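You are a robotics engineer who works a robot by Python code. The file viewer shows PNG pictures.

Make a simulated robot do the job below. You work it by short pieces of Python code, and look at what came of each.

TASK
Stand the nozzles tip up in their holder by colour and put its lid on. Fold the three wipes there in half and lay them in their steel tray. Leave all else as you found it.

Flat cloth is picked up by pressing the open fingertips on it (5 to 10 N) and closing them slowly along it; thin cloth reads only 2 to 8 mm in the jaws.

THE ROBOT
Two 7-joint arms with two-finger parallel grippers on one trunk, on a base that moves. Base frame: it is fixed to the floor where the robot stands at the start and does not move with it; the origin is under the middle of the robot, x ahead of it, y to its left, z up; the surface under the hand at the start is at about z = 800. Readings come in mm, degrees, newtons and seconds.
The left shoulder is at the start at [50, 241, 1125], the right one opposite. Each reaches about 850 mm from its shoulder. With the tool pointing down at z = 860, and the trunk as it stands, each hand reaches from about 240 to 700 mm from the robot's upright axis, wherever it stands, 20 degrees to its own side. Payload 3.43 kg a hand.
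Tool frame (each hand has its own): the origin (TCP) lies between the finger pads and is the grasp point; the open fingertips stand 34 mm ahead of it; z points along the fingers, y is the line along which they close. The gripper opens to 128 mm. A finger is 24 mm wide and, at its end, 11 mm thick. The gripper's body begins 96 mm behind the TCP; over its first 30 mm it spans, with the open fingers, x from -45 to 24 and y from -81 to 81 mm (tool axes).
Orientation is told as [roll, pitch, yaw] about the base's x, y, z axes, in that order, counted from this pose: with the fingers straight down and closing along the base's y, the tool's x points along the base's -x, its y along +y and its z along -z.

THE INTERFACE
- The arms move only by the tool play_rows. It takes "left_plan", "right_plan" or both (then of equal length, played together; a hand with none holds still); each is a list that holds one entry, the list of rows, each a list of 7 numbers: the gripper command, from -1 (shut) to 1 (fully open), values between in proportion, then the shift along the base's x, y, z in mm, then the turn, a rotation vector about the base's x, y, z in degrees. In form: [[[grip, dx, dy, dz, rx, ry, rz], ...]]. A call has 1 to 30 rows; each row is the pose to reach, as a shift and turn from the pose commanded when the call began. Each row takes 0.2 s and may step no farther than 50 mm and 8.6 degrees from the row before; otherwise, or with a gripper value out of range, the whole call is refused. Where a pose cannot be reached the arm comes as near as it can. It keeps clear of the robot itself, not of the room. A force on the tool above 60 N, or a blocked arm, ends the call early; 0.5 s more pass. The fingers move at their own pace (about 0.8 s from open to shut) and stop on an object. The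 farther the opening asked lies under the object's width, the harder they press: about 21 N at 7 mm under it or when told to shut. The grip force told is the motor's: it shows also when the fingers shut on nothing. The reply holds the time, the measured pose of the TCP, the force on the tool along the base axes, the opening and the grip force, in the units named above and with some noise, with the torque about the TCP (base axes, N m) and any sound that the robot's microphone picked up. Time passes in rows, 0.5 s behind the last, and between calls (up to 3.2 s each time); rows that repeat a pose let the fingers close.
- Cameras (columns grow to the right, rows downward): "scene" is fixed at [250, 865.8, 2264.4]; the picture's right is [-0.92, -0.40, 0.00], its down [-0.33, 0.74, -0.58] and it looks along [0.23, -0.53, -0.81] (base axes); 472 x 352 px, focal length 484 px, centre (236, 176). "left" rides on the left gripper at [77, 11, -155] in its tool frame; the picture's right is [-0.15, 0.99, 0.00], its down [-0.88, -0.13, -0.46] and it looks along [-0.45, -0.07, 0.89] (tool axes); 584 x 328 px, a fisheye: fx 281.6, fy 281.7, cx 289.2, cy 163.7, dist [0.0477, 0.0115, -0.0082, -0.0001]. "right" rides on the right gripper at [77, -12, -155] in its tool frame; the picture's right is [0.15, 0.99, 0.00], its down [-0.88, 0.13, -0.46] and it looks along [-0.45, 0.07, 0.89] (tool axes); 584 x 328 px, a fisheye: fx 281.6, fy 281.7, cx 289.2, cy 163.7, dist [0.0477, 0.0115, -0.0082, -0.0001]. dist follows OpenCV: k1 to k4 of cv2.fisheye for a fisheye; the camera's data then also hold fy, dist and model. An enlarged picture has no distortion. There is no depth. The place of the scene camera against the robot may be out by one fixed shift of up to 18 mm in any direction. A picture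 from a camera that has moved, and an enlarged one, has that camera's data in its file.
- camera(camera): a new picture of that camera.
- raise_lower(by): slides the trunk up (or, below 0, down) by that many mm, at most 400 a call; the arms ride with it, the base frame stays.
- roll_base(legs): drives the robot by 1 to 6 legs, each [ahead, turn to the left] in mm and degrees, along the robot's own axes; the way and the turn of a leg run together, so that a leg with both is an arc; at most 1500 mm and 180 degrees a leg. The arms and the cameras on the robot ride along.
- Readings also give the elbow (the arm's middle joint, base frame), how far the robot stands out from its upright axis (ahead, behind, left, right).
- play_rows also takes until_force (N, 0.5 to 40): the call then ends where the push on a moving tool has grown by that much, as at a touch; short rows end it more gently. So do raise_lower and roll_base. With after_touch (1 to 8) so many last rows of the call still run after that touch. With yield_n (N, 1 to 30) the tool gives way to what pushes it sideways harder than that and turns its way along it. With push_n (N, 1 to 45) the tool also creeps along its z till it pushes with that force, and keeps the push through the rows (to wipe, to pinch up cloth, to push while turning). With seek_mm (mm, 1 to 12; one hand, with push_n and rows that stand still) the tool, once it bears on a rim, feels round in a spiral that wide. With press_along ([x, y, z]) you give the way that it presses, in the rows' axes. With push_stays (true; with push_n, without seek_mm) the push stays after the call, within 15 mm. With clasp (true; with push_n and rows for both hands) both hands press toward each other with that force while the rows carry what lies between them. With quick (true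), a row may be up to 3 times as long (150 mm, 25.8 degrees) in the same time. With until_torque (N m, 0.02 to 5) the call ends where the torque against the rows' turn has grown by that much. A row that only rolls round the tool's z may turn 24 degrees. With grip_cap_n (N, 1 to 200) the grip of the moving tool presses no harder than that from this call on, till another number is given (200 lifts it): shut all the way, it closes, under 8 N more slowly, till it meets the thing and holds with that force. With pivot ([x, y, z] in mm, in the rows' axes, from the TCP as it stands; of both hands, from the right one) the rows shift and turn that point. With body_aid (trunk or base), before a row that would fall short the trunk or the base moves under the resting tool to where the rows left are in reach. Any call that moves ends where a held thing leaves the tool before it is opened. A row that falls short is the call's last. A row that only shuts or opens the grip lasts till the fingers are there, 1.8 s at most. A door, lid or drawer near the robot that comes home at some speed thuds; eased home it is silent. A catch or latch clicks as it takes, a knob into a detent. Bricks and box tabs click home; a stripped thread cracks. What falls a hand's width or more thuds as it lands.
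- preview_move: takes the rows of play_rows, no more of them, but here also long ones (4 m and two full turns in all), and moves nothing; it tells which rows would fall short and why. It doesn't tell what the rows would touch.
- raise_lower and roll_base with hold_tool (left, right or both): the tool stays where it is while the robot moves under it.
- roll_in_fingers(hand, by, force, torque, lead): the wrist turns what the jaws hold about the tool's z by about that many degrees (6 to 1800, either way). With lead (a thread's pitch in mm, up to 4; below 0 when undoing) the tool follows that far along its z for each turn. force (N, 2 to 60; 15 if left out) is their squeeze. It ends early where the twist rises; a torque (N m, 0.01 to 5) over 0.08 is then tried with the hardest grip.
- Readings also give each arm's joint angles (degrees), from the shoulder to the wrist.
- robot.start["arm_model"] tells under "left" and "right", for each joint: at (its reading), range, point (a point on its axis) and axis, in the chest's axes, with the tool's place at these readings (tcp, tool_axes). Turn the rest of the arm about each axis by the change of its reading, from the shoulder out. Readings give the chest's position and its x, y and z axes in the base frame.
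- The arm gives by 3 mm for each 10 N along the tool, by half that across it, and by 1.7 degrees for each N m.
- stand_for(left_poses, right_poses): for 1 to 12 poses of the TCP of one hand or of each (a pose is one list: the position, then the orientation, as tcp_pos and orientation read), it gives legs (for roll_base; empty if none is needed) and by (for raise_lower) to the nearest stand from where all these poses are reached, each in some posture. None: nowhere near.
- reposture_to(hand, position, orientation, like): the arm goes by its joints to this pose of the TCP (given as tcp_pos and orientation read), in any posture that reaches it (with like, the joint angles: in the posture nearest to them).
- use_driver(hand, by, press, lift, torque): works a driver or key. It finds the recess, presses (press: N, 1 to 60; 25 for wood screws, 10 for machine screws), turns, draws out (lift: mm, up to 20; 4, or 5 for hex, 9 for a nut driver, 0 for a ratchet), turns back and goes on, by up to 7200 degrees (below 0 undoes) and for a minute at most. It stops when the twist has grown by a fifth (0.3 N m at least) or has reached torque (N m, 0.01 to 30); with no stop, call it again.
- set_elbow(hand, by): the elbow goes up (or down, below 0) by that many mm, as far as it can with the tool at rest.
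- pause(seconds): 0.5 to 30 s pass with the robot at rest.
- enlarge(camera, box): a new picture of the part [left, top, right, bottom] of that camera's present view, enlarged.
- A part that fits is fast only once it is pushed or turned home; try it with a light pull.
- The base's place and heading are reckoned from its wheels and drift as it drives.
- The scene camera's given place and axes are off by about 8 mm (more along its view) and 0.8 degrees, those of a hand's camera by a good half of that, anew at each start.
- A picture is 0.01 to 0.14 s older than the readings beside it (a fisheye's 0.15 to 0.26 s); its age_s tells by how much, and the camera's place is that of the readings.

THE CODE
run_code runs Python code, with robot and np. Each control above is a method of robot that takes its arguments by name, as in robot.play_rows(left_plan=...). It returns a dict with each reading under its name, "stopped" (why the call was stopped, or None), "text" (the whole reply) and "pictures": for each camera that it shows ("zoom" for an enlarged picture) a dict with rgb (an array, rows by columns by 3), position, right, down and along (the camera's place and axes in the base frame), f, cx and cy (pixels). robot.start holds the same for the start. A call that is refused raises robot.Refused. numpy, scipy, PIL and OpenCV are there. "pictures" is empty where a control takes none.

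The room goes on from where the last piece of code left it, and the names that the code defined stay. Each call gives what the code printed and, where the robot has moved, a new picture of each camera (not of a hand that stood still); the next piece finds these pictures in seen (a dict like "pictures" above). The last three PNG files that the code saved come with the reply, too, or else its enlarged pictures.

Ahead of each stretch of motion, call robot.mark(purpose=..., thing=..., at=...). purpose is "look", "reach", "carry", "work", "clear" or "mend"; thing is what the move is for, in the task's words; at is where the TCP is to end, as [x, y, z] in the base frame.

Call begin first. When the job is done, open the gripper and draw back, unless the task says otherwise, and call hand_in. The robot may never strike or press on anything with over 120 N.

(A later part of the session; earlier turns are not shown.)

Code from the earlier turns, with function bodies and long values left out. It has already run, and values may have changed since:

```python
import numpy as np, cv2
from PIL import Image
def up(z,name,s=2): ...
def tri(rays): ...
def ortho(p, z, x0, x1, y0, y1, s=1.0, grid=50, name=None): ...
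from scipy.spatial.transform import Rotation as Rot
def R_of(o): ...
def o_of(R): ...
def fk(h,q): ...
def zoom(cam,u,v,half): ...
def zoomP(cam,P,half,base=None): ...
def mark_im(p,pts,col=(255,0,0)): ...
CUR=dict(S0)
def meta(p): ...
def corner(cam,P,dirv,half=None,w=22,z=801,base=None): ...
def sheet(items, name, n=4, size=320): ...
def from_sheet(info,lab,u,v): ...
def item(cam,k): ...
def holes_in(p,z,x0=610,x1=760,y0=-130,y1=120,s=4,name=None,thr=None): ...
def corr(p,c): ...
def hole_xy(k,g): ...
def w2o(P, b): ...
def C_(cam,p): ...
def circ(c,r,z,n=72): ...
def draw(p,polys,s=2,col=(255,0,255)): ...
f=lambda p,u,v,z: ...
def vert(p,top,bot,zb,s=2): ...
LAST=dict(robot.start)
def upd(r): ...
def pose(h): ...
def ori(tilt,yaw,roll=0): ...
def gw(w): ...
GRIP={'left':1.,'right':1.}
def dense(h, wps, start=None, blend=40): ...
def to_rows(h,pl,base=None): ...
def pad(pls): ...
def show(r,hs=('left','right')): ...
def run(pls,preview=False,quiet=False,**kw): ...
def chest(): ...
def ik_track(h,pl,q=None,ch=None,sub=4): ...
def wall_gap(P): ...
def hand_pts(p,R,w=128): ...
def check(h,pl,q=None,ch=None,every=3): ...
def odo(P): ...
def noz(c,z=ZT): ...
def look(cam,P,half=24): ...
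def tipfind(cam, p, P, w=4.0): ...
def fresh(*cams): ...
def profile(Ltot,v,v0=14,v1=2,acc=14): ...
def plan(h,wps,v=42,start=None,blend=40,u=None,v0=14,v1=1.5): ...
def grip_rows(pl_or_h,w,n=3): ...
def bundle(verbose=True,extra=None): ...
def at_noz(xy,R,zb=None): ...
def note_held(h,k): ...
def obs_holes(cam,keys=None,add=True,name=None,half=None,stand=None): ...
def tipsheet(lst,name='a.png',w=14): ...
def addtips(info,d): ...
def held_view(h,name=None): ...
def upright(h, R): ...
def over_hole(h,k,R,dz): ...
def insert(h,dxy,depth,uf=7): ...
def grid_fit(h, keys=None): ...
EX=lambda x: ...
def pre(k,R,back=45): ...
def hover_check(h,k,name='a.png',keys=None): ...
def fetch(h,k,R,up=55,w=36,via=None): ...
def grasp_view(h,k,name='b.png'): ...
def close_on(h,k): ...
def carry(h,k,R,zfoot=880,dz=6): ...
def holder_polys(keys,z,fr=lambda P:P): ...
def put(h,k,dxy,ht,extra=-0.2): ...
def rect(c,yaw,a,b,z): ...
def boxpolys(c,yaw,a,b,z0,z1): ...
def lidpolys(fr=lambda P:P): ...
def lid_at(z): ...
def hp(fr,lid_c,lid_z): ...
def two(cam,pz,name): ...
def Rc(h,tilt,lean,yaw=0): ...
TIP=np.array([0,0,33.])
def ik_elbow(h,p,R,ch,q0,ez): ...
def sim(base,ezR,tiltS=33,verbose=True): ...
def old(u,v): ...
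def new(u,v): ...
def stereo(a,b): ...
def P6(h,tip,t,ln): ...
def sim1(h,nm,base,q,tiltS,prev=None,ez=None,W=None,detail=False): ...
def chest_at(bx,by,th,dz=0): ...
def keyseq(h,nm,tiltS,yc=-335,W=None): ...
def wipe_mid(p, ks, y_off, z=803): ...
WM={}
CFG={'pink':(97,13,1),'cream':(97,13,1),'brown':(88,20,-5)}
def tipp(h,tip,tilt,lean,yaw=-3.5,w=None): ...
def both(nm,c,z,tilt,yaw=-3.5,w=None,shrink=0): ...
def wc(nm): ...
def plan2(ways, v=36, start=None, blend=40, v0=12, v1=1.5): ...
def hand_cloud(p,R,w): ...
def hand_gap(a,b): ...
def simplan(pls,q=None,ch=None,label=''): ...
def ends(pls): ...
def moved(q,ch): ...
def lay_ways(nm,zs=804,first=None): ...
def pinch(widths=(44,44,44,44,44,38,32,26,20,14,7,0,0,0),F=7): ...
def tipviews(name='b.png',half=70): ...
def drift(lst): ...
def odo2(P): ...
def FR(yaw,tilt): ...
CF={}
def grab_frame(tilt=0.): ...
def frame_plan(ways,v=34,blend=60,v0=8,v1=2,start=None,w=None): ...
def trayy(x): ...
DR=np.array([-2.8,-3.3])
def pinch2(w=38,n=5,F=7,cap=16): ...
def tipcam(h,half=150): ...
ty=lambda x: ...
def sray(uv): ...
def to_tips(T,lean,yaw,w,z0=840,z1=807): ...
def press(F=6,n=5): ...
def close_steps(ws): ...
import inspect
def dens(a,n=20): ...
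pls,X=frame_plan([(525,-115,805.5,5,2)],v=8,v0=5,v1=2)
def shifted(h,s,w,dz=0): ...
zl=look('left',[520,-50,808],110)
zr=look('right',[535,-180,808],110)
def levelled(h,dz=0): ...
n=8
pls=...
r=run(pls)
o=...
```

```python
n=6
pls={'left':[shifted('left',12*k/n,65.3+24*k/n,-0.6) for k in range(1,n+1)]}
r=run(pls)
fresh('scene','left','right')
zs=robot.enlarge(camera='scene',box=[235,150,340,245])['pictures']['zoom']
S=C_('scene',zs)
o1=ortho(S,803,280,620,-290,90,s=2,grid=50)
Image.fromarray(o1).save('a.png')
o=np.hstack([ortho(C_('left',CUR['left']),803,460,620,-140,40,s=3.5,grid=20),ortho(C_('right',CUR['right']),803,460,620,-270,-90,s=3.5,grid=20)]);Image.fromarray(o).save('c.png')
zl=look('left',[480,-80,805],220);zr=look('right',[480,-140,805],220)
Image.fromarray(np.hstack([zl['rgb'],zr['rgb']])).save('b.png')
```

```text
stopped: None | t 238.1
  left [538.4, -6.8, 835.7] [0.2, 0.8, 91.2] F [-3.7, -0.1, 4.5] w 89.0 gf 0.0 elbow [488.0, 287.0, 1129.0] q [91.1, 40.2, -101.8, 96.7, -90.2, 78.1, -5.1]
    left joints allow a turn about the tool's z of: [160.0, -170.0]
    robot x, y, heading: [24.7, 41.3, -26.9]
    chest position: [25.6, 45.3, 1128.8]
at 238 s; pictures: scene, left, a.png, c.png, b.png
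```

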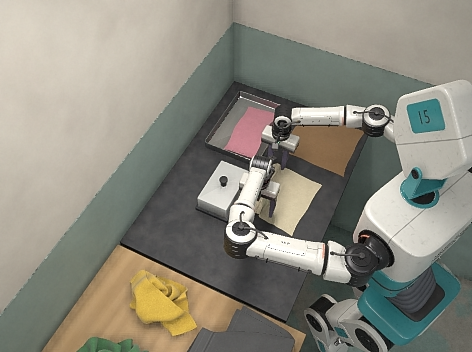

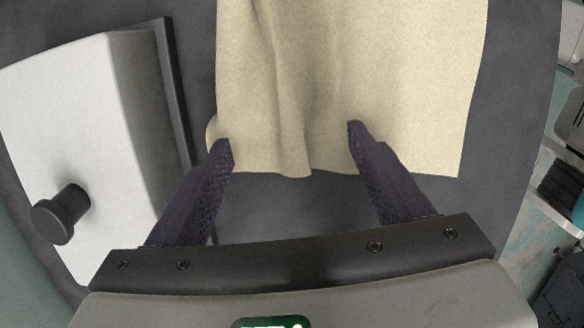

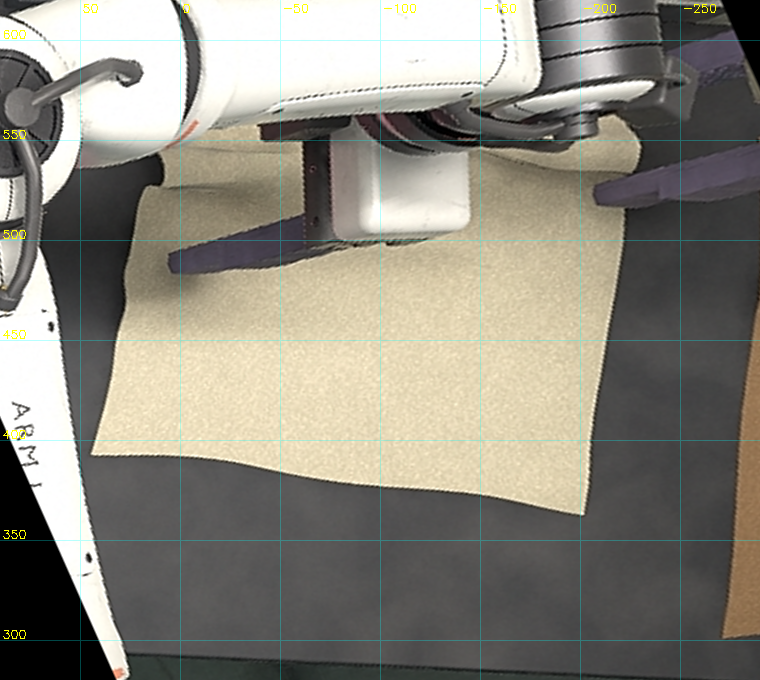

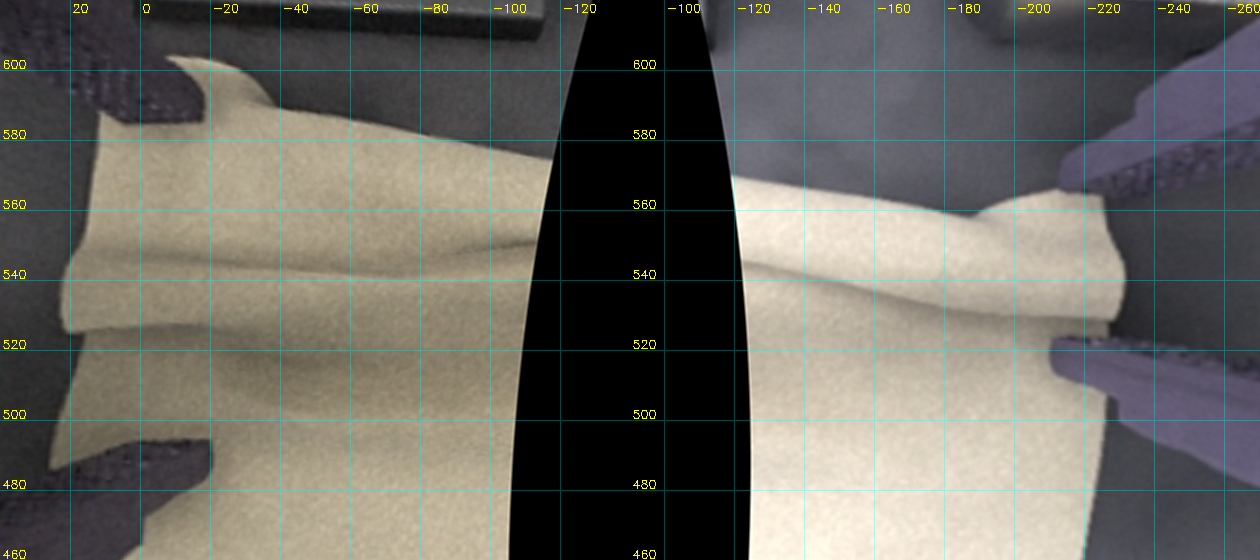

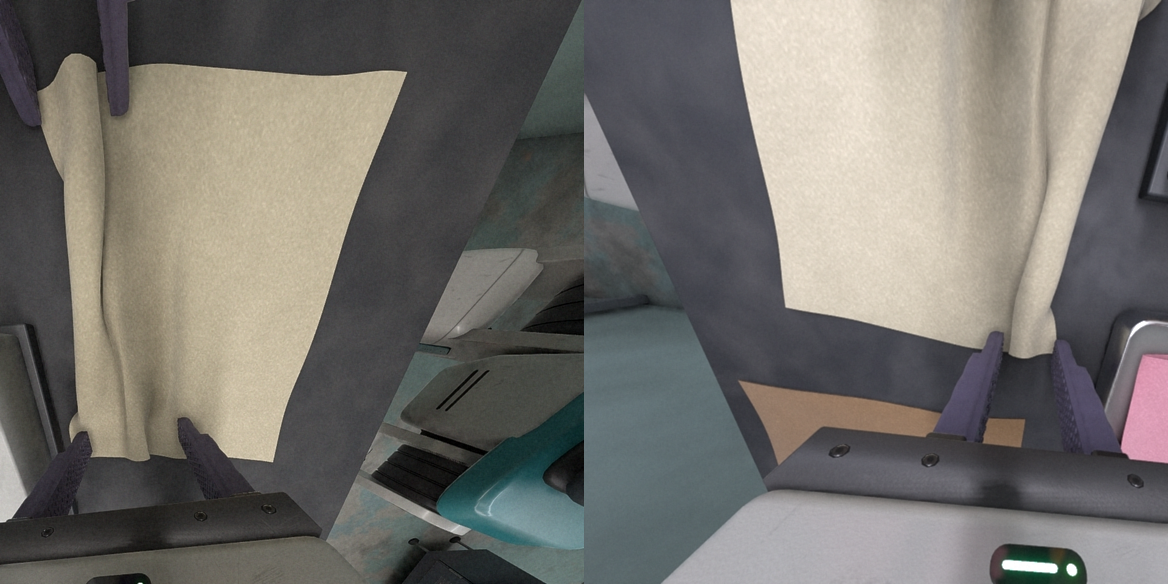

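```python
p,R=pose('left');d=-R[:,1];Fp=p+R@TIP+d*50
ax=np.cross(d,[0,0,1.]);ax/=np.linalg.norm(ax)
Q=Rot.from_rotvec(-ax*np.radians(2.5)).as_matrix()
pL=Fp+Q@(p-Fp);RL=Q@R
print('near fingertip',pL+RL@TIP-Q@d*50,'far',Fp)
p,R=pose('right')
wps=[(p+[0,0,30],R,40),tipp('right',[470,-205,845],2,1,-7,20),tipp('right',[395,-130,835],6,0,-7,0),tipp('right',[392,-122,808],6,0,-7,0)]
plR=plan('right',wps,v=36,blend=30,v0=10)
plL=plan('left',[(pL,RL,None)],u=np.minimum(1,np.arange(1,len(plR)+1)/4))
pls={'left':plL,'right':plR};q=simplan(pls)
for a,b in zip(plL,plR): print((b[0]+b[1]@TIP).round(),round(hand_gap(a,b)))
simplan({'right':plan('right',[tipp('right',[348,-117,803],6,0,-7,0)],start=plR[-1][:2],v=10)},q=q)
```

```text
near fingertip [488.42  -8.31 807.24] far [588.28  -6.22 802.53]
 left 11 rows err 0.1 elbow gap 783 (row 3) end [ 487.  285. 1129.] hand gap 455 qmin [  91.   40. -102.   94.  -89.   78.   -8.] qmax [  91.   40. -101.   96.  -87.   79.   -6.]
 right 11 rows err 0.2 elbow gap 110 (row 5) end [ 216. -363. 1169.] hand gap 283 qmin [  90.   -6. -109.   38.  -91.   70.  -71.] qmax [ 101.   13. -103.  102.  -78.   82.  -18.]
    hands apart 8
[ 546. -223.  812.] 22
[ 542. -222.  830.] 20
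[ 513. -215.  838.] 13
[ 482. -206.  843.] 8
[ 455. -189.  843.] 19
[ 432. -167.  840.] 38
[ 408. -143.  837.] 35
[ 395. -129.  828.] 41
[ 393. -124.  815.] 42
[ 392. -122.  809.] 43
[ 392. -122.  808.] 43
 right 6 rows err 0.1 elbow gap 112 (row 5) end [ 208. -373. 1172.] hand gap 382 qmin [  99.   11. -110.  104.  -94.   69.  -17.] qmax [  99.   12. -109.  112.  -92.   69.  -10.]
at 238 s; pictures: none, as the robot has not moved
```

```python
p,R=pose('right')
wps=[(p+[0,-2,30],R,40),tipp('right',[445,-222,845],2,0,-7,20),tipp('right',[395,-135,835],6,0,-7,0),tipp('right',[392,-122,807],6,0,-7,0)]
plR=plan('right',wps,v=36,blend=40,v0=10)
plL=plan('left',[(pL,RL,None)],u=np.minimum(1,np.arange(1,len(plR)+1)/4))
pls={'left':plL,'right':plR};q=simplan(pls)
print([round(hand_gap(a,b)) for a,b in zip(plL,plR)])
if min(hand_gap(a,b) for a,b in zip(plL,plR))>14:
    robot.mark(purpose='mend',thing='cream wipe',at=[347,-117,836])
    r=run(pls)
    if r['stopped'] is None:
        r=run({'right':[(*pose('right'),GRIP['right'])]*3},push_n=5,press_along=[0,0,-1],quiet=True)
        p,R=pose('right');print(p+R@TIP,r['right_force'],r['left_force'])
        r=run({'right':plan('right',[(p+[-42,5,0],R,None)],v=8,v0=4)})
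fresh('scene','left','right')
zs=robot.enlarge(camera='scene',box=[235,150,340,245])['pictures']['zoom']
S=C_('scene',zs)
o1=ortho(S,803,280,620,-290,90,s=2,grid=50)
Image.fromarray(o1).save('a.png')
zl=look('left',[480,-80,805],220)
Image.fromarray(cv2.resize(zl['rgb'],None,fx=1.5,fy=1.5)).save('b.png')
```

```text
left 12 rows err 0.1 elbow gap 783 (row 3) end [ 487.  285. 1129.] hand gap 455 qmin [  91.   40. -102.   94.  -89.   78.   -8.] qmax [  91.   40. -101.   96.  -87.   79.   -6.]
 right 12 rows err 0.3 elbow gap 97 (row 5) end [ 216. -363. 1167.] hand gap 281 qmin [  90.   -5. -109.   38.  -91.   70.  -71.] qmax [ 101.   16. -103.  102.  -78.   82.  -18.]
    hands apart 21
[22, 22, 21, 22, 21, 37, 53, 41, 41, 42, 43, 43]
stopped: None | t 240.8
  left [541.1, -7.0, 837.5] [2.3, 0.4, 91.2] F [-3.6, -0.5, 3.3] w 89.0 gf 0.1 elbow [488.0, 284.0, 1128.0] q [90.9, 39.6, -101.1, 94.1, -87.7, 79.3, -7.6]
  right [388.7, -122.7, 838.5] [6.1, 0.3, -97.2] F [0.3, 0.9, -0.2] w 0.0 gf 16.7 elbow [216.0, -365.0, 1166.0] q [98.3, 10.3, -108.7, 102.3, -91.5, 69.3, -18.1]
    left joints allow a turn about the tool's z of: [160.0, -180.0]
    right joints allow a turn about the tool's z of: [190.0, -150.0]
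    robot x, y, heading: [24.7, 41.3, -26.9]
    chest position: [25.8, 45.3, 1128.3]
[ 392.76 -122.48  803.49] [-0.8, -0.1, 6.8] [-3.0, -0.7, 2.7]
stopped: None | t 243.3
  right [349.6, -117.4, 836.4] [6.7, 0.4, -97.2] F [5.3, 0.7, 5.8] w 0.0 gf 16.7 elbow [208.0, -375.0, 1170.0] q [99.0, 12.7, -109.5, 111.9, -95.0, 68.9, -10.2]
    right joints allow a turn about the tool's z of: [180.0, -160.0]
    robot x, y, heading: [24.7, 41.3, -26.9]
    chest position: [25.8, 45.4, 1128.2]
at 243 s; pictures: scene, right, a.png, b.png
```

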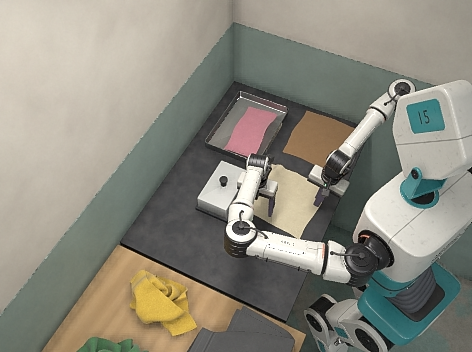

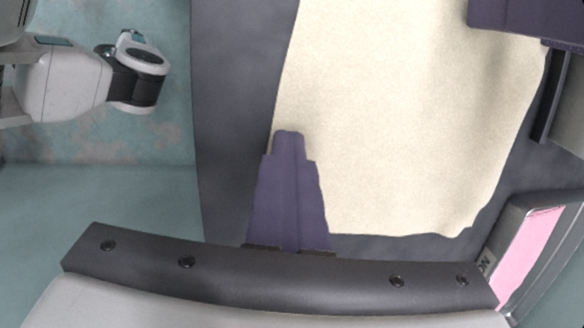

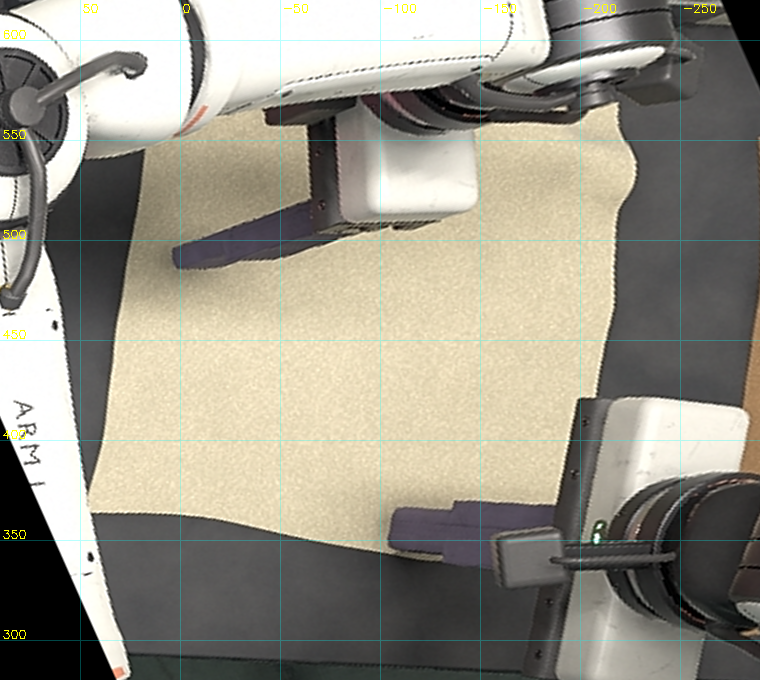

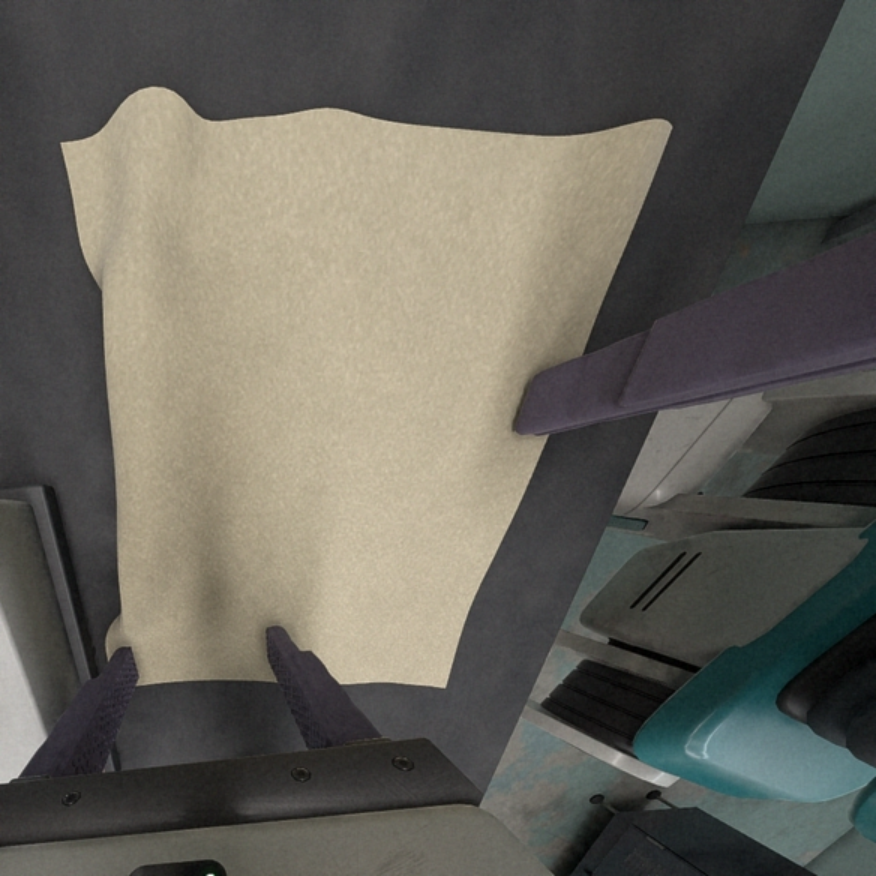

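```python
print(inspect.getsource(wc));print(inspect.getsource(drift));print(CFG,DR)
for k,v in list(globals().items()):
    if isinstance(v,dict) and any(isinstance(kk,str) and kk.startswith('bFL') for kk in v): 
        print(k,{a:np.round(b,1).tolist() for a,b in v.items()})
o=np.hstack([ortho(C_('left',zl),803,290,630,-270,70,s=2.5,grid=50)]);Image.fromarray(o).save('a.png')
zr=look('right',[460,-120,805],200)
o=np.hstack([ortho(C_('right',CUR['right']),803,290,630,-270,70,s=2.5,grid=50)]);Image.fromarray(o).save('b.png')
```

```text
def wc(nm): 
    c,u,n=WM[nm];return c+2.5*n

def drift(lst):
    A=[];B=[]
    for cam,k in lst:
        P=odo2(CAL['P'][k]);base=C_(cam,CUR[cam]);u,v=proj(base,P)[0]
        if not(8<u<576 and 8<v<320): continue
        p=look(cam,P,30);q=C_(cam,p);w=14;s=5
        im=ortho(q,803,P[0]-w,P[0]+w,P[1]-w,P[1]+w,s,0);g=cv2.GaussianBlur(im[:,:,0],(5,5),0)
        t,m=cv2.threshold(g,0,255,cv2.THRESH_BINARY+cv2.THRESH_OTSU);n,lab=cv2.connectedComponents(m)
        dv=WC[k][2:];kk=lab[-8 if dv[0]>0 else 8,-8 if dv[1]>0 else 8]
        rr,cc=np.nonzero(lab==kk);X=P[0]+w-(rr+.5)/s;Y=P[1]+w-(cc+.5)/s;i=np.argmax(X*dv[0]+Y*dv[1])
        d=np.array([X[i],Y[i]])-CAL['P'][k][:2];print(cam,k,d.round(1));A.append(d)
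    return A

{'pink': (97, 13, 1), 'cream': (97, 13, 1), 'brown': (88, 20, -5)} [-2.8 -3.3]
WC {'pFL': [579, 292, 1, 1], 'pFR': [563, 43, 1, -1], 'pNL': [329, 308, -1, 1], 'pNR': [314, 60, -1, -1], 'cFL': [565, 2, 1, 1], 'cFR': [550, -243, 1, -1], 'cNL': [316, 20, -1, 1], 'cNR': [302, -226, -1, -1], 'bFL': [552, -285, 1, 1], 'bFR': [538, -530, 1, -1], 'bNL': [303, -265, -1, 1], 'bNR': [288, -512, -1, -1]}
at 243 s; pictures: a.png, b.png
```

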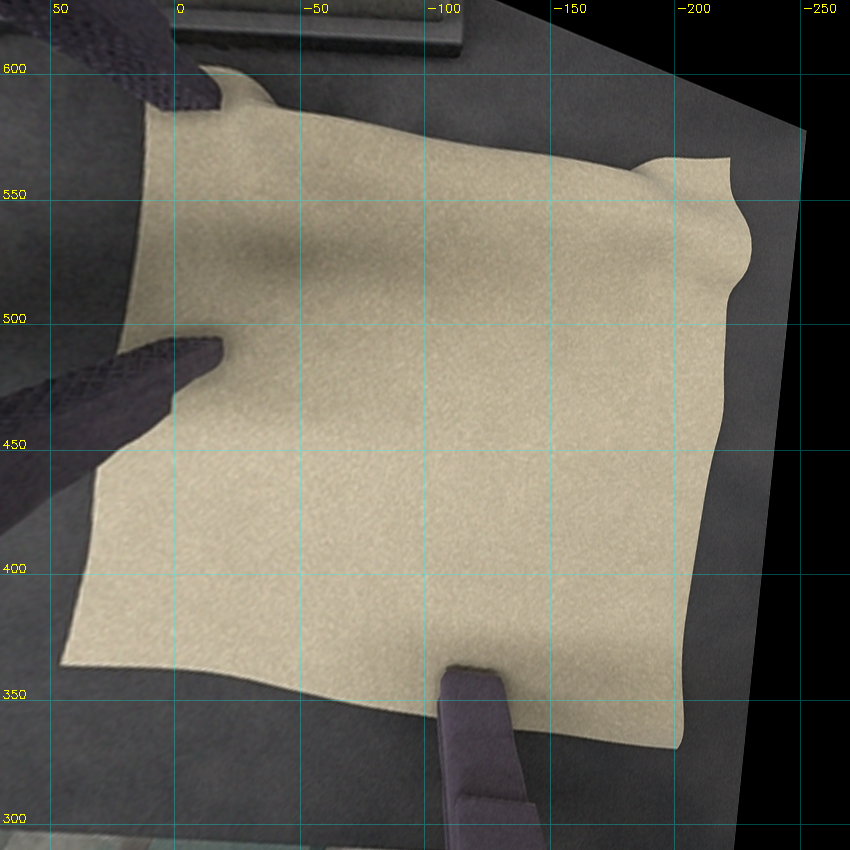

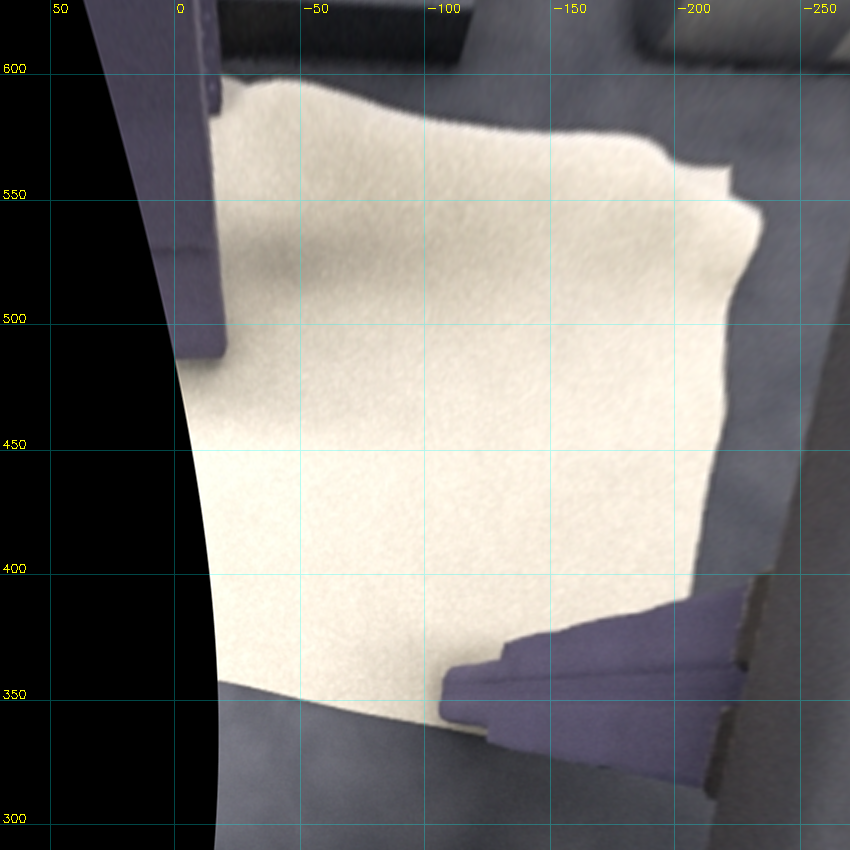

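```python
CF_save=dict(CF)
def rolled(ch,d):
    c,A=ch;f=A[:,0].copy();f[2]=0;return (c+f*d,A)
def whole(cfg,c,yaw,zadd=5,xadd=-8,verbose=True,way1=None,tiltC=38,zC=968,xC=680):
    CFG['t']=cfg
    hov=both('t',c,845,0,yaw,44);low=both('t',c,803,0,yaw,44)
    pls=plan2([hov,low],v=30);q=simplan(pls,label='approach')
    T={h:low[h][0]+low[h][1]@TIP for h in low};cc=(T['left']+T['right'])/2;R=FR(yaw,0)
    CF['rel']={h:(R.T@(low[h][0]-cc),R.T@low[h][1]) for h in T};st=[*cc,yaw,0]
    ch=chest();f=ch[1][:,0]*95
    pl,X=frame_plan([(cc[0],cc[1],960,yaw,0),way1 or (545,-225,1003,-6,10),(xC,trayy(770)-f[1],zC,-2.6,tiltC)],start=st,w=0)
    q=simplan(pl,q=q,label='carry')
    st=X[-1]+[f[0],f[1],0,0,0]
    W=[(778,935,38),(776,919,37),(750,906,34),(668,819,22)]
    pl,X=frame_plan([(x+xadd,trayy(x),z+zadd,-2.6,t) for x,z,t in W],start=st,v=15,blend=15,w=0)
    simplan(pl,q=q,ch=rolled(ch,95),label='lay')
for cfg in [(97,13,1),(102,7,1),(104,5,1)]:
    print(cfg);whole(cfg,(471,-94.5),-8)
CF.update(CF_save)
```

```text
(97, 13, 1)
approach left 10 rows err 0.1 elbow gap 788 (row 0) end [ 467.  356. 1119.] hand gap 458 qmin [  88.   41. -101.   96.  -93.   67.  -10.] qmax [ 92.  54. -98. 115. -88.  79.  -8.]
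approach right 10 rows err 0.3 elbow gap 106 (row 2) end [ 218. -363. 1145.] hand gap 308 qmin [  94.   10. -109.   78.  -93.   69.  -43.] qmax [  99.   14. -105.  110.  -79.   78.  -13.]
    hands apart 10
carry left 20 rows err 0.3 elbow gap 656 (row 19) end [ 474.  159. 1193.] hand gap 305 qmin [  89.   16. -102.   74. -112.   68.  -10.] qmax [107.  54. -90. 116. -77.  84.  -4.]
carry right 20 rows err 0.3 elbow gap 106 (row 14) end [ 211. -372. 1162.] hand gap 114 qmin [  95.   10. -106.   39.  -84.   55.  -88.] qmax [109.  14. -94.  79. -72.  89. -43.]
    hands apart 38
lay left 16 rows err 0.3 elbow gap 614 (row 2) end [ 566.  115. 1133.] hand gap 265 qmin [  92.   15. -104.   73. -115.   65.   -4.] qmax [ 102.   16. -102.   83. -110.   67.    6.]
lay right 16 rows err 0.2 elbow gap 28 (row 15) end [ 259. -460. 1125.] hand gap 74 qmin [  90.   10. -102.   36.  -87.   53.  -90.] qmax [ 96.  23. -95.  59. -84.  58. -78.]
    hands apart 38
(102, 7, 1)
approach left 10 rows err 0.3 elbow gap 786 (row 0) end [ 476.  334. 1125.] hand gap 457 qmin [  90.   40. -101.   96.  -93.   73.   -8.] qmax [ 94.  50. -99. 113. -88.  79.  -7.]
approach right 10 rows err 0.3 elbow gap 104 (row 2) end [ 216. -366. 1146.] hand gap 303 qmin [  94.   10. -109.   78.  -93.   69.  -44.] qmax [  99.   14. -105.  110.  -79.   77.  -13.]
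    hands apart 12
carry left 20 rows err 0.2 elbow gap 632 (row 19) end [ 466.  135. 1199.] hand gap 291 qmin [  91.   11. -104.   69. -110.   73.  -10.] qmax [108.  50. -91. 114. -77.  89.  -5.]
carry right 20 rows err 0.3 elbow gap 105 (row 14) end [ 211. -372. 1161.] hand gap 109 qmin [  95.   11. -106.   38.  -84.   55.  -90.] qmax [109.  15. -94.  79. -72.  89. -44.]
    hands apart 30
lay left 16 rows err 0.2 elbow gap 590 (row 2) end [ 559.   92. 1139.] hand gap 251 qmin [  93.   11. -105.   68. -112.   70.   -4.] qmax [ 103.   12. -104.   78. -107.   72.    5.]
lay right 16 rows err 0.2 elbow gap 28 (row 15) end [ 259. -460. 1124.] hand gap 69 qmin [  90.   10. -102.   35.  -87.   53.  -91.] qmax [ 96.  23. -94.  58. -83.  58. -79.]
    hands apart 30
(104, 5, 1)
approach left 10 rows err 0.3 elbow gap 786 (row 0) end [ 478.  327. 1127.] hand gap 457 qmin [  91.   40. -102.   96.  -93.   74.   -7.] qmax [ 94.  48. -99. 113. -88.  79.  -6.]
approach right 10 rows err 0.3 elbow gap 104 (row 2) end [ 216. -367. 1146.] hand gap 301 qmin [  94.   11. -109.   78.  -93.   69.  -44.] qmax [  99.   14. -105.  110.  -79.   77.  -13.]
    hands apart 9
carry left 20 rows err 0.2 elbow gap 624 (row 19) end [ 462.  127. 1200.] hand gap 286 qmin [  91.    9. -104.   67. -110.   75.  -10.] qmax [109.  49. -92. 113. -77.  91.  -5.]
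carry right 20 rows err 0.3 elbow gap 105 (row 14) end [ 211. -372. 1161.] hand gap 107 qmin [  95.   11. -106.   37.  -83.   55.  -90.] qmax [109.  15. -94.  79. -72.  89. -44.]
    hands apart 27
lay left 16 rows err 0.2 elbow gap 582 (row 2) end [ 556.   84. 1140.] hand gap 246 qmin [  93.    9. -106.   66. -112.   72.   -5.] qmax [ 104.   10. -105.   76. -106.   74.    5.]
lay right 16 rows err 0.2 elbow gap 27 (row 15) end [ 258. -460. 1124.] hand gap 67 qmin [  90.   10. -102.   34.  -87.   53.  -92.] qmax [ 96.  23. -94.  58. -83.  58. -80.]
    hands apart 27
at 243 s; pictures: none, as the robot has not moved
```

```python
CFG['cream']=(102,7,1)
hov=both('cream',(471,-94.5),838,0,-8,44)
pL,RL=pose('left');pR,RR=pose('right')
ways=[{'left':(pL+[0,0,24],RL,89),'right':(pR+[0,0,24],RR,0)},
      {'left':tipp('left',[520,4,845],-1,3,-3,66),'right':tipp('right',[385,-190,845],4,1,-8,30)},hov]
pls=plan2(ways,v=30,blend=25,v0=8);simplan(pls)
print([round(hand_gap(a,b)) for a,b in zip(pls['left'],pls['right'])])
robot.mark(purpose='reach',thing='cream wipe',at=[471,-94,871])
r=run(pls)
fresh('scene','left','right')
zs=robot.enlarge(camera='scene',box=[235,150,340,245])['pictures']['zoom']
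S=C_('scene',zs)
Image.fromarray(ortho(S,803,290,630,-270,70,s=2.5,grid=50)).save('a.png')
zl=look('left',[480,-50,805],200);zr=look('right',[460,-140,805],200)
Image.fromarray(ortho(C_('left',zl),803,290,630,-270,70,s=2.5,grid=50)).save('b.png')
Image.fromarray(ortho(C_('right',zr),803,290,630,-270,70,s=2.5,grid=50)).save('c.png')
```

```text
left 10 rows err 0.1 elbow gap 783 (row 0) end [ 475.  337. 1139.] hand gap 454 qmin [  92.   40. -101.   94.  -89.   76.   -8.] qmax [ 95.  50. -99. 114. -86.  82.  -7.]
 right 10 rows err 0.3 elbow gap 77 (row 4) end [ 213. -368. 1164.] hand gap 303 qmin [  98.   11. -109.   79.  -94.   69.  -44.] qmax [ 102.   21. -105.  112.  -79.   78.  -10.]
    hands apart 24
[83, 78, 65, 70, 50, 24, 28, 29, 30, 30]
stopped: None | t 245.8
  left [486.5, 10.3, 868.4] [0.3, 6.7, 82.4] F [-0.3, 1.6, 0.3] w 45.8 gf 0.0 elbow [476.0, 336.0, 1136.0] q [92.9, 49.5, -98.4, 113.2, -89.6, 77.0, -6.9]
  right [454.1, -195.6, 867.9] [-0.7, 1.0, -97.7] F [-0.4, 0.9, 1.7] w 44.2 gf 0.0 elbow [214.0, -369.0, 1160.0] q [96.8, 11.2, -104.3, 78.9, -79.6, 78.4, -43.8]
    left joints allow a turn about the tool's z of: [160.0, -180.0]
    right joints allow a turn about the tool's z of: [220.0, -120.0]
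    robot x, y, heading: [24.7, 41.3, -26.9]
    chest position: [26.4, 45.2, 1128.2]
at 246 s; pictures: scene, right, left, a.png, b.png, c.png
```

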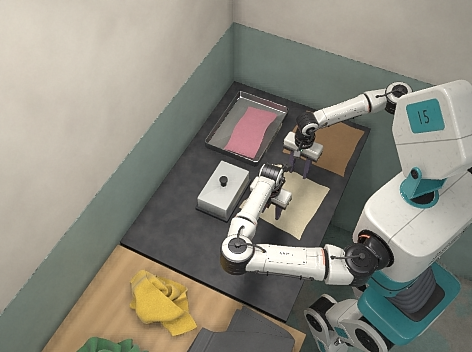

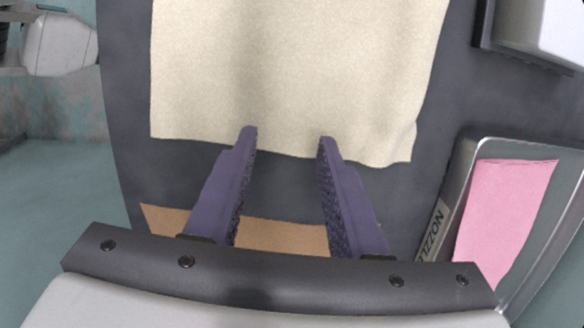

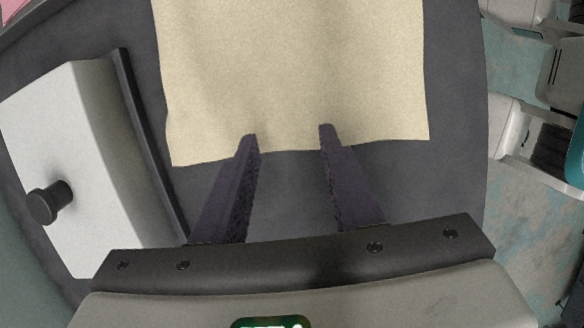

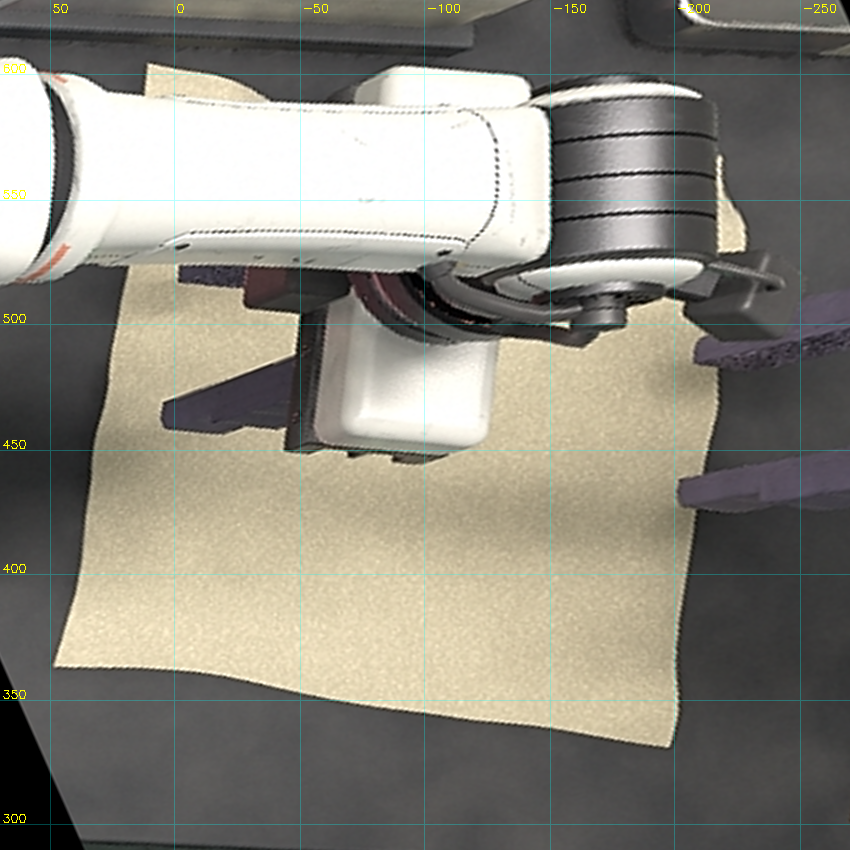

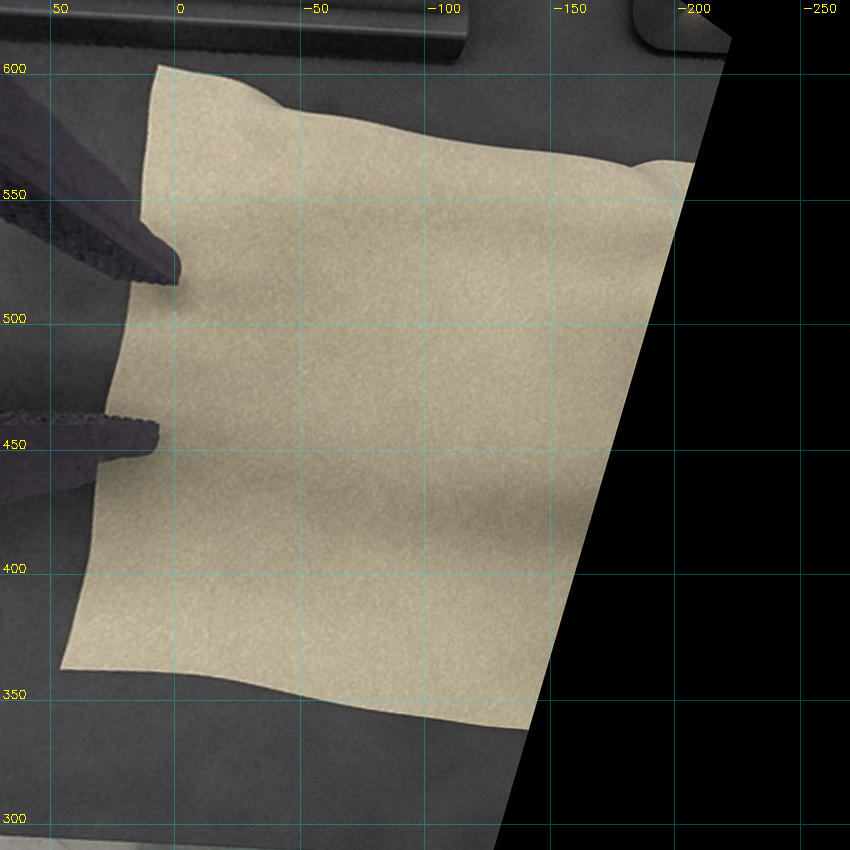

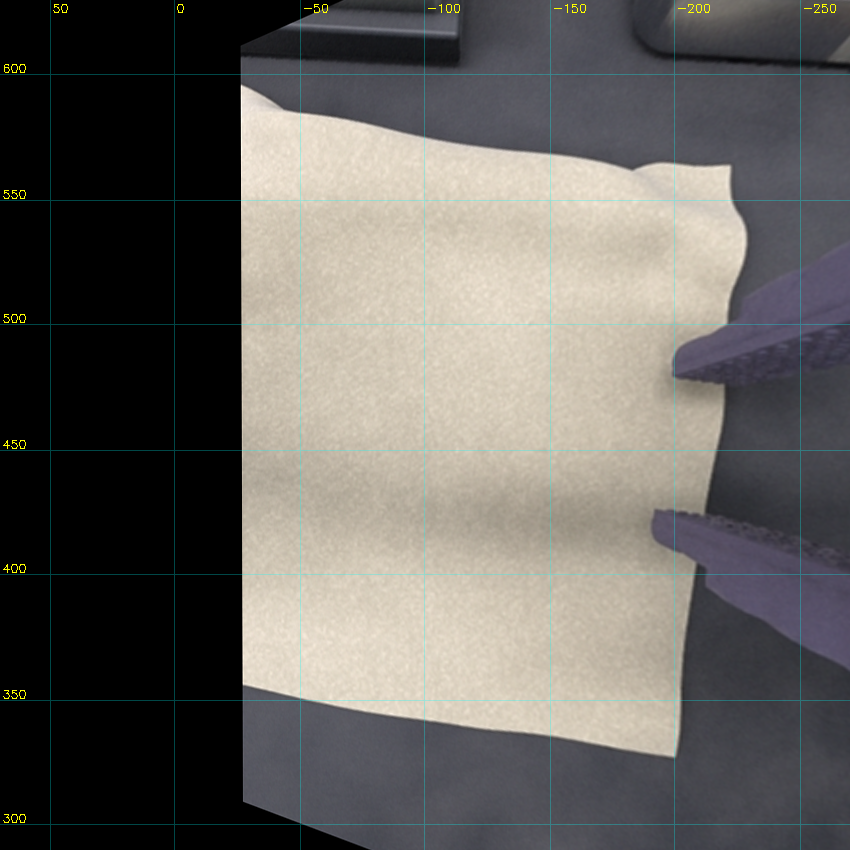

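```python
print(WM['pink'])
n=WM['pink'][2];cc=np.array([466,-96.])+2.5*np.sign(n[0])*np.array([.99,-.136])
low=both('cream',cc,806,0,-7.8,44)
pls=plan2([low],v=14,v0=6)
robot.mark(purpose='reach',thing='cream wipe',at=[float(cc[0]),float(cc[1]),836])
r=run(pls,quiet=True)
for h in ('left','right'): print(h,'yz',pose(h)[1][2,1].round(4),pose(h)[0]+pose(h)[1]@TIP)
pls={h:[(*levelled(h,0),GRIP[h])]*5 for h in ('left','right')}
r=run(pls,push_n=7,press_along=[0,0,-1],quiet=True)
for h in pls: p,R=pose(h);print(h,'tip',p+R@TIP,'F',r[h+'_force'],'yz',R[2,1].round(4))
robot.mark(purpose='work',thing='cream wipe',at=[float(cc[0]),float(cc[1]),836])
if min(r['left_force'][2],r['right_force'][2])>4.5:
    r=close_steps([40,36,32,28,24,20])
fresh('scene','left','right');tipviews(half=90)
```

```text
(array([443.98, 173.38]), array([0.06, 1.  ]), array([ 1.  , -0.06]))
left yz 0.0 [482.52   4.91 806.56]
right yz 0.0017 [ 455.12 -197.85  805.9 ]
left tip [482.31   4.95 803.97] F [0.2, 0.3, 6.3] yz 0.0
right tip [ 455.21 -198.11  802.6 ] F [-0.9, -0.3, 6.7] yz 0.0017
stopped in row 6 (right hand): the held thing left the tool; the commanded pose is now the measured one 252.9 [(18.9, 1.1, [-0.9, -0.1, 2.4]), (19.2, 1.0, [-1.2, 0.4, 2.2])]
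at 253 s; pictures: scene, right, left, b.png
```

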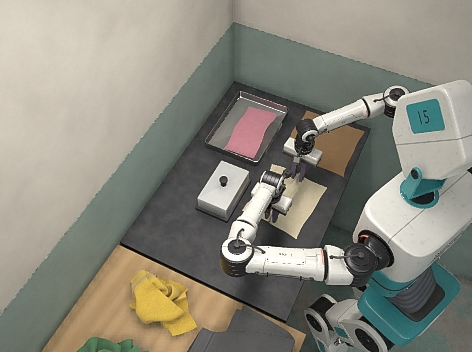

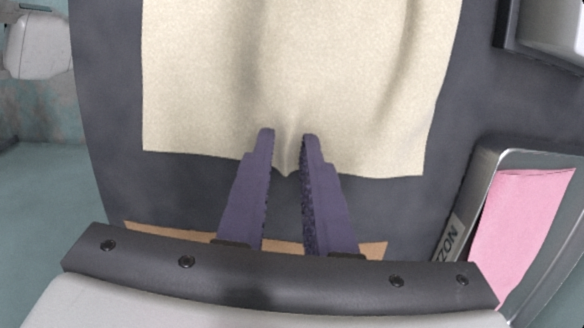

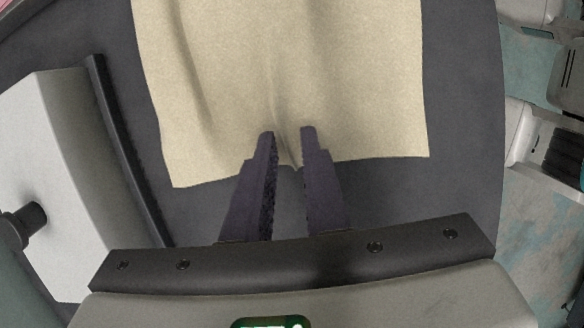

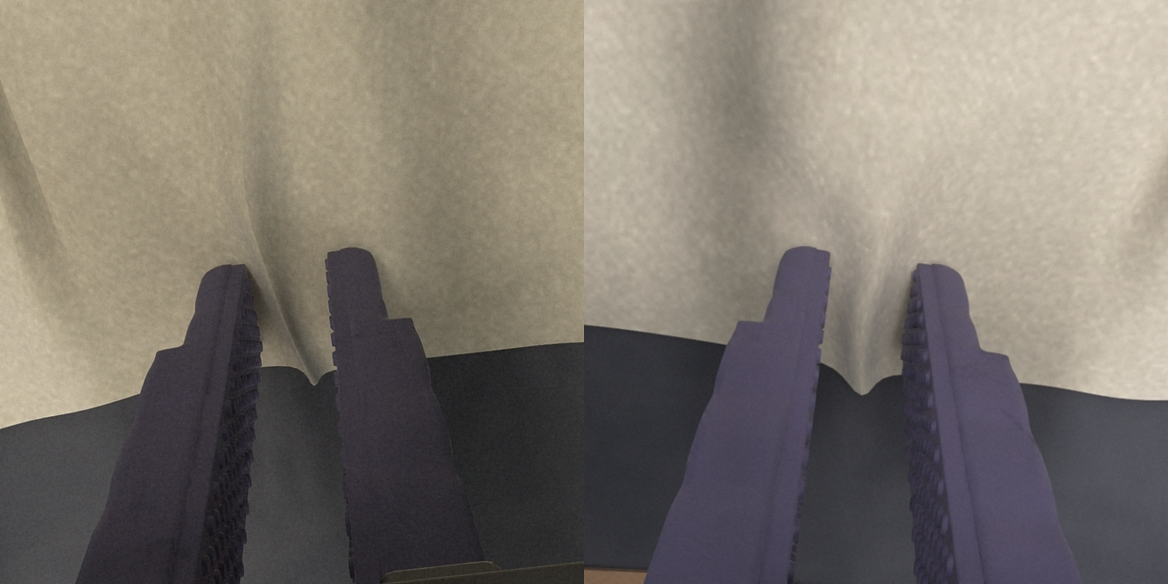

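```python
for h in ('left','right'): GRIP[h]=gw(20)
r=press(7,4)
r=close_steps([15,9,0,0,0])
if r['stopped']: 
    r=close_steps([0,0])
fresh('scene','left','right');tipviews(half=90)
zl=look('left',[480,-20,805],170);zr=look('right',[455,-170,805],170)
Image.fromarray(np.hstack([ortho(C_('left',zl),803,320,620,-100,70,s=3,grid=50),ortho(C_('right',zr),803,320,620,-270,-100,s=3,grid=50)])).save('a.png')
for h in ('left','right'): print(h,pose(h)[0]+pose(h)[1]@TIP)
```

```text
left tip [481.95   4.88 803.97] F [-1.7, 0.5, 8.0]
right tip [ 454.73 -197.52  802.6 ] F [-1.2, -0.2, 7.8]
stopped in row 2 (left hand): the held thing left the tool; the commanded pose is now the measured one 255.6 [(9.0, 0.0, [0.3, 1.4, 3.0]), (11.8, 0.1, [-0.1, 0.5, 2.0])]
None 261.1 [(2.6, 11.3, [0.1, 0.4, 3.7]), (3.2, 3.2, [-0.7, 2.4, 2.5])]
left [482.6    4.88 804.18]
right [ 454.92 -197.88  802.8 ]
at 261 s; pictures: scene, right, left, b.png, a.png
```

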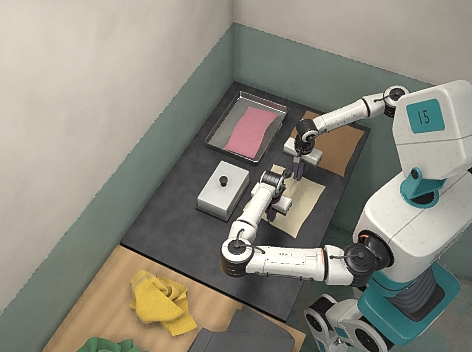

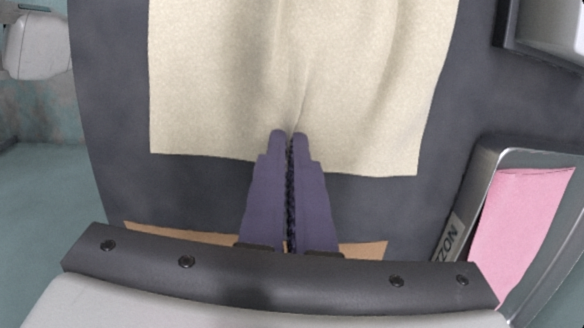

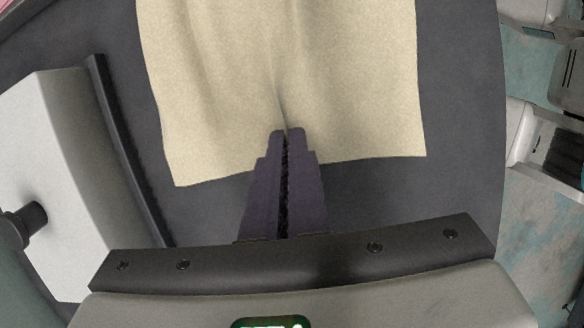

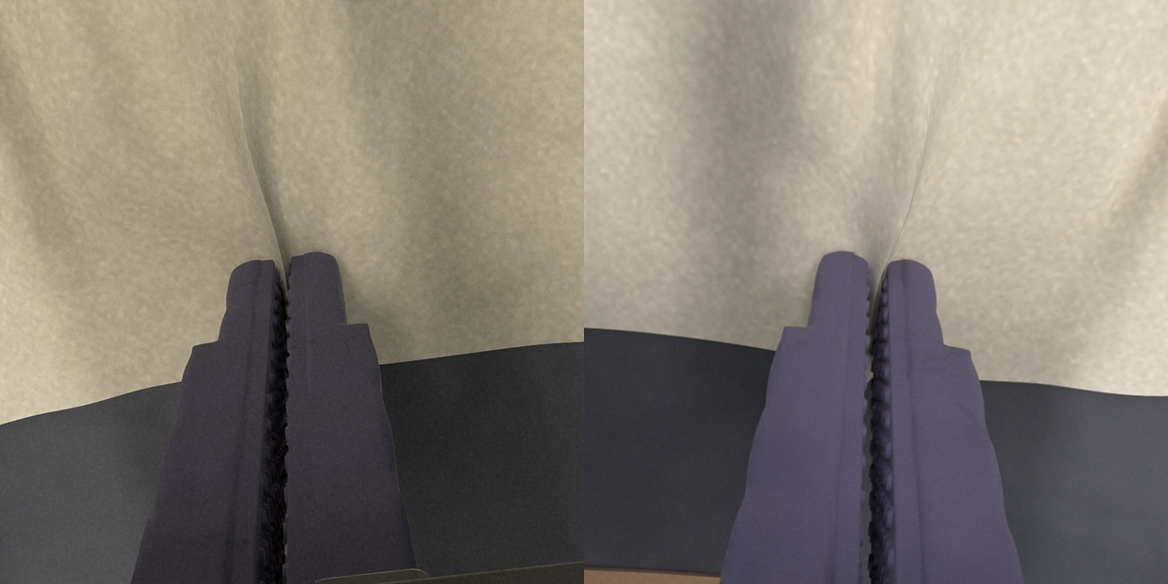

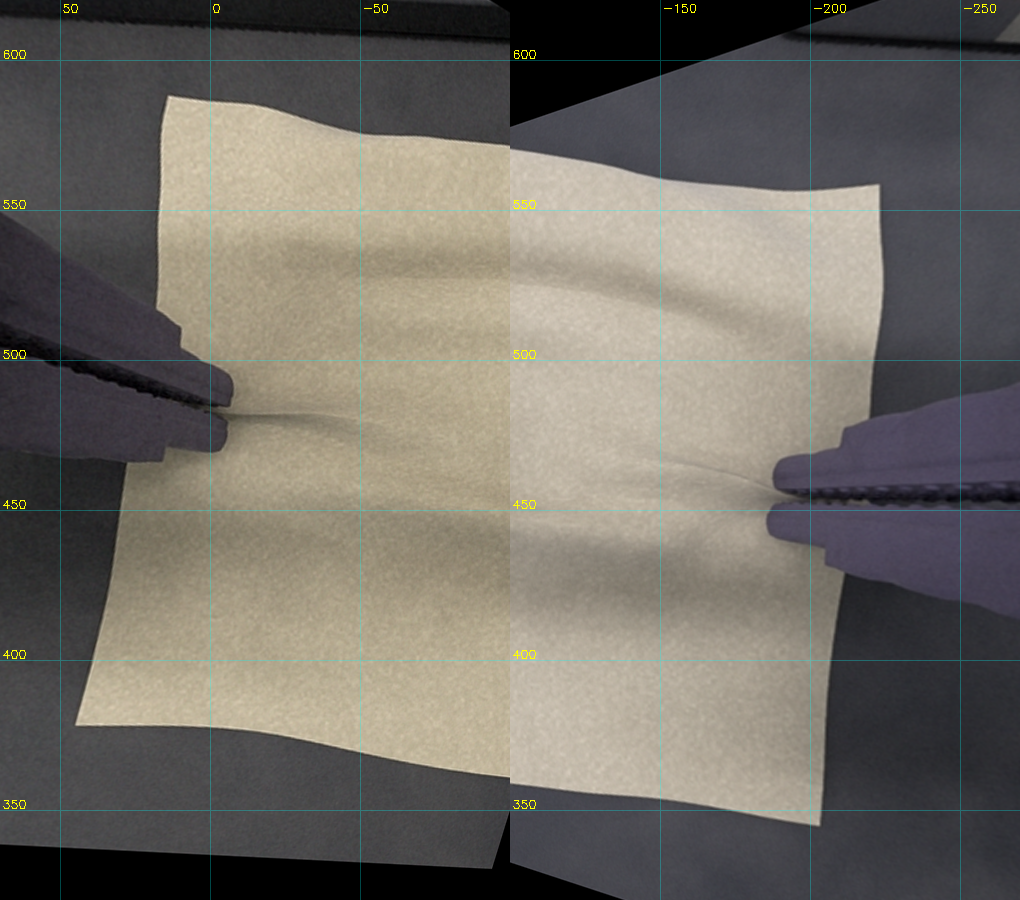

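```python
r=robot.camera(camera='scene');upd(r)
print({k:LAST[k] for k in LAST if 'finger' in k or 'width' in k or k.endswith('_force') or k=='time_s'})
print(r['text'][:900])
```

```text
{'time_s': 261.1, 'left_force': [0.1, 0.4, 3.7], 'left_width': 2.6, 'left_finger_force': 11.3, 'right_force': [-0.7, 2.4, 2.5], 'right_width': 3.2, 'right_finger_force': 3.2}
taken
at 261 s; pictures: none, as the robot has not moved
```

```python
r=upd(robot.pause(seconds=0.5))
print([(r[h+'_width'],r[h+'_finger_force']) for h in ('left','right')])
if min(r[h+'_finger_force'] for h in ('left','right'))>8:
    grab_frame();c=CF['now']
    pls,X=frame_plan([(c[0],c[1],965,c[3],0)],v=26,v0=5,v1=3)
    simplan(pls)
    robot.mark(purpose='work',thing='cream wipe',at=[float(c[0]),float(c[1]),998])
    r=run(pls);CF['now']=X[-1]
    fresh('scene','left','right')
    zs=up(robot.enlarge(camera='scene',box=[240,140,350,240]),'a.png')
    zl=look('left',[470,-60,900],200);zr=look('right',[465,-130,900],200)
    Image.fromarray(np.hstack([zl['rgb'],zr['rgb']])).save('b.png')
```

```text
[(2.6, 10.4), (3.2, 2.9)]
at 262 s; pictures: scene
```

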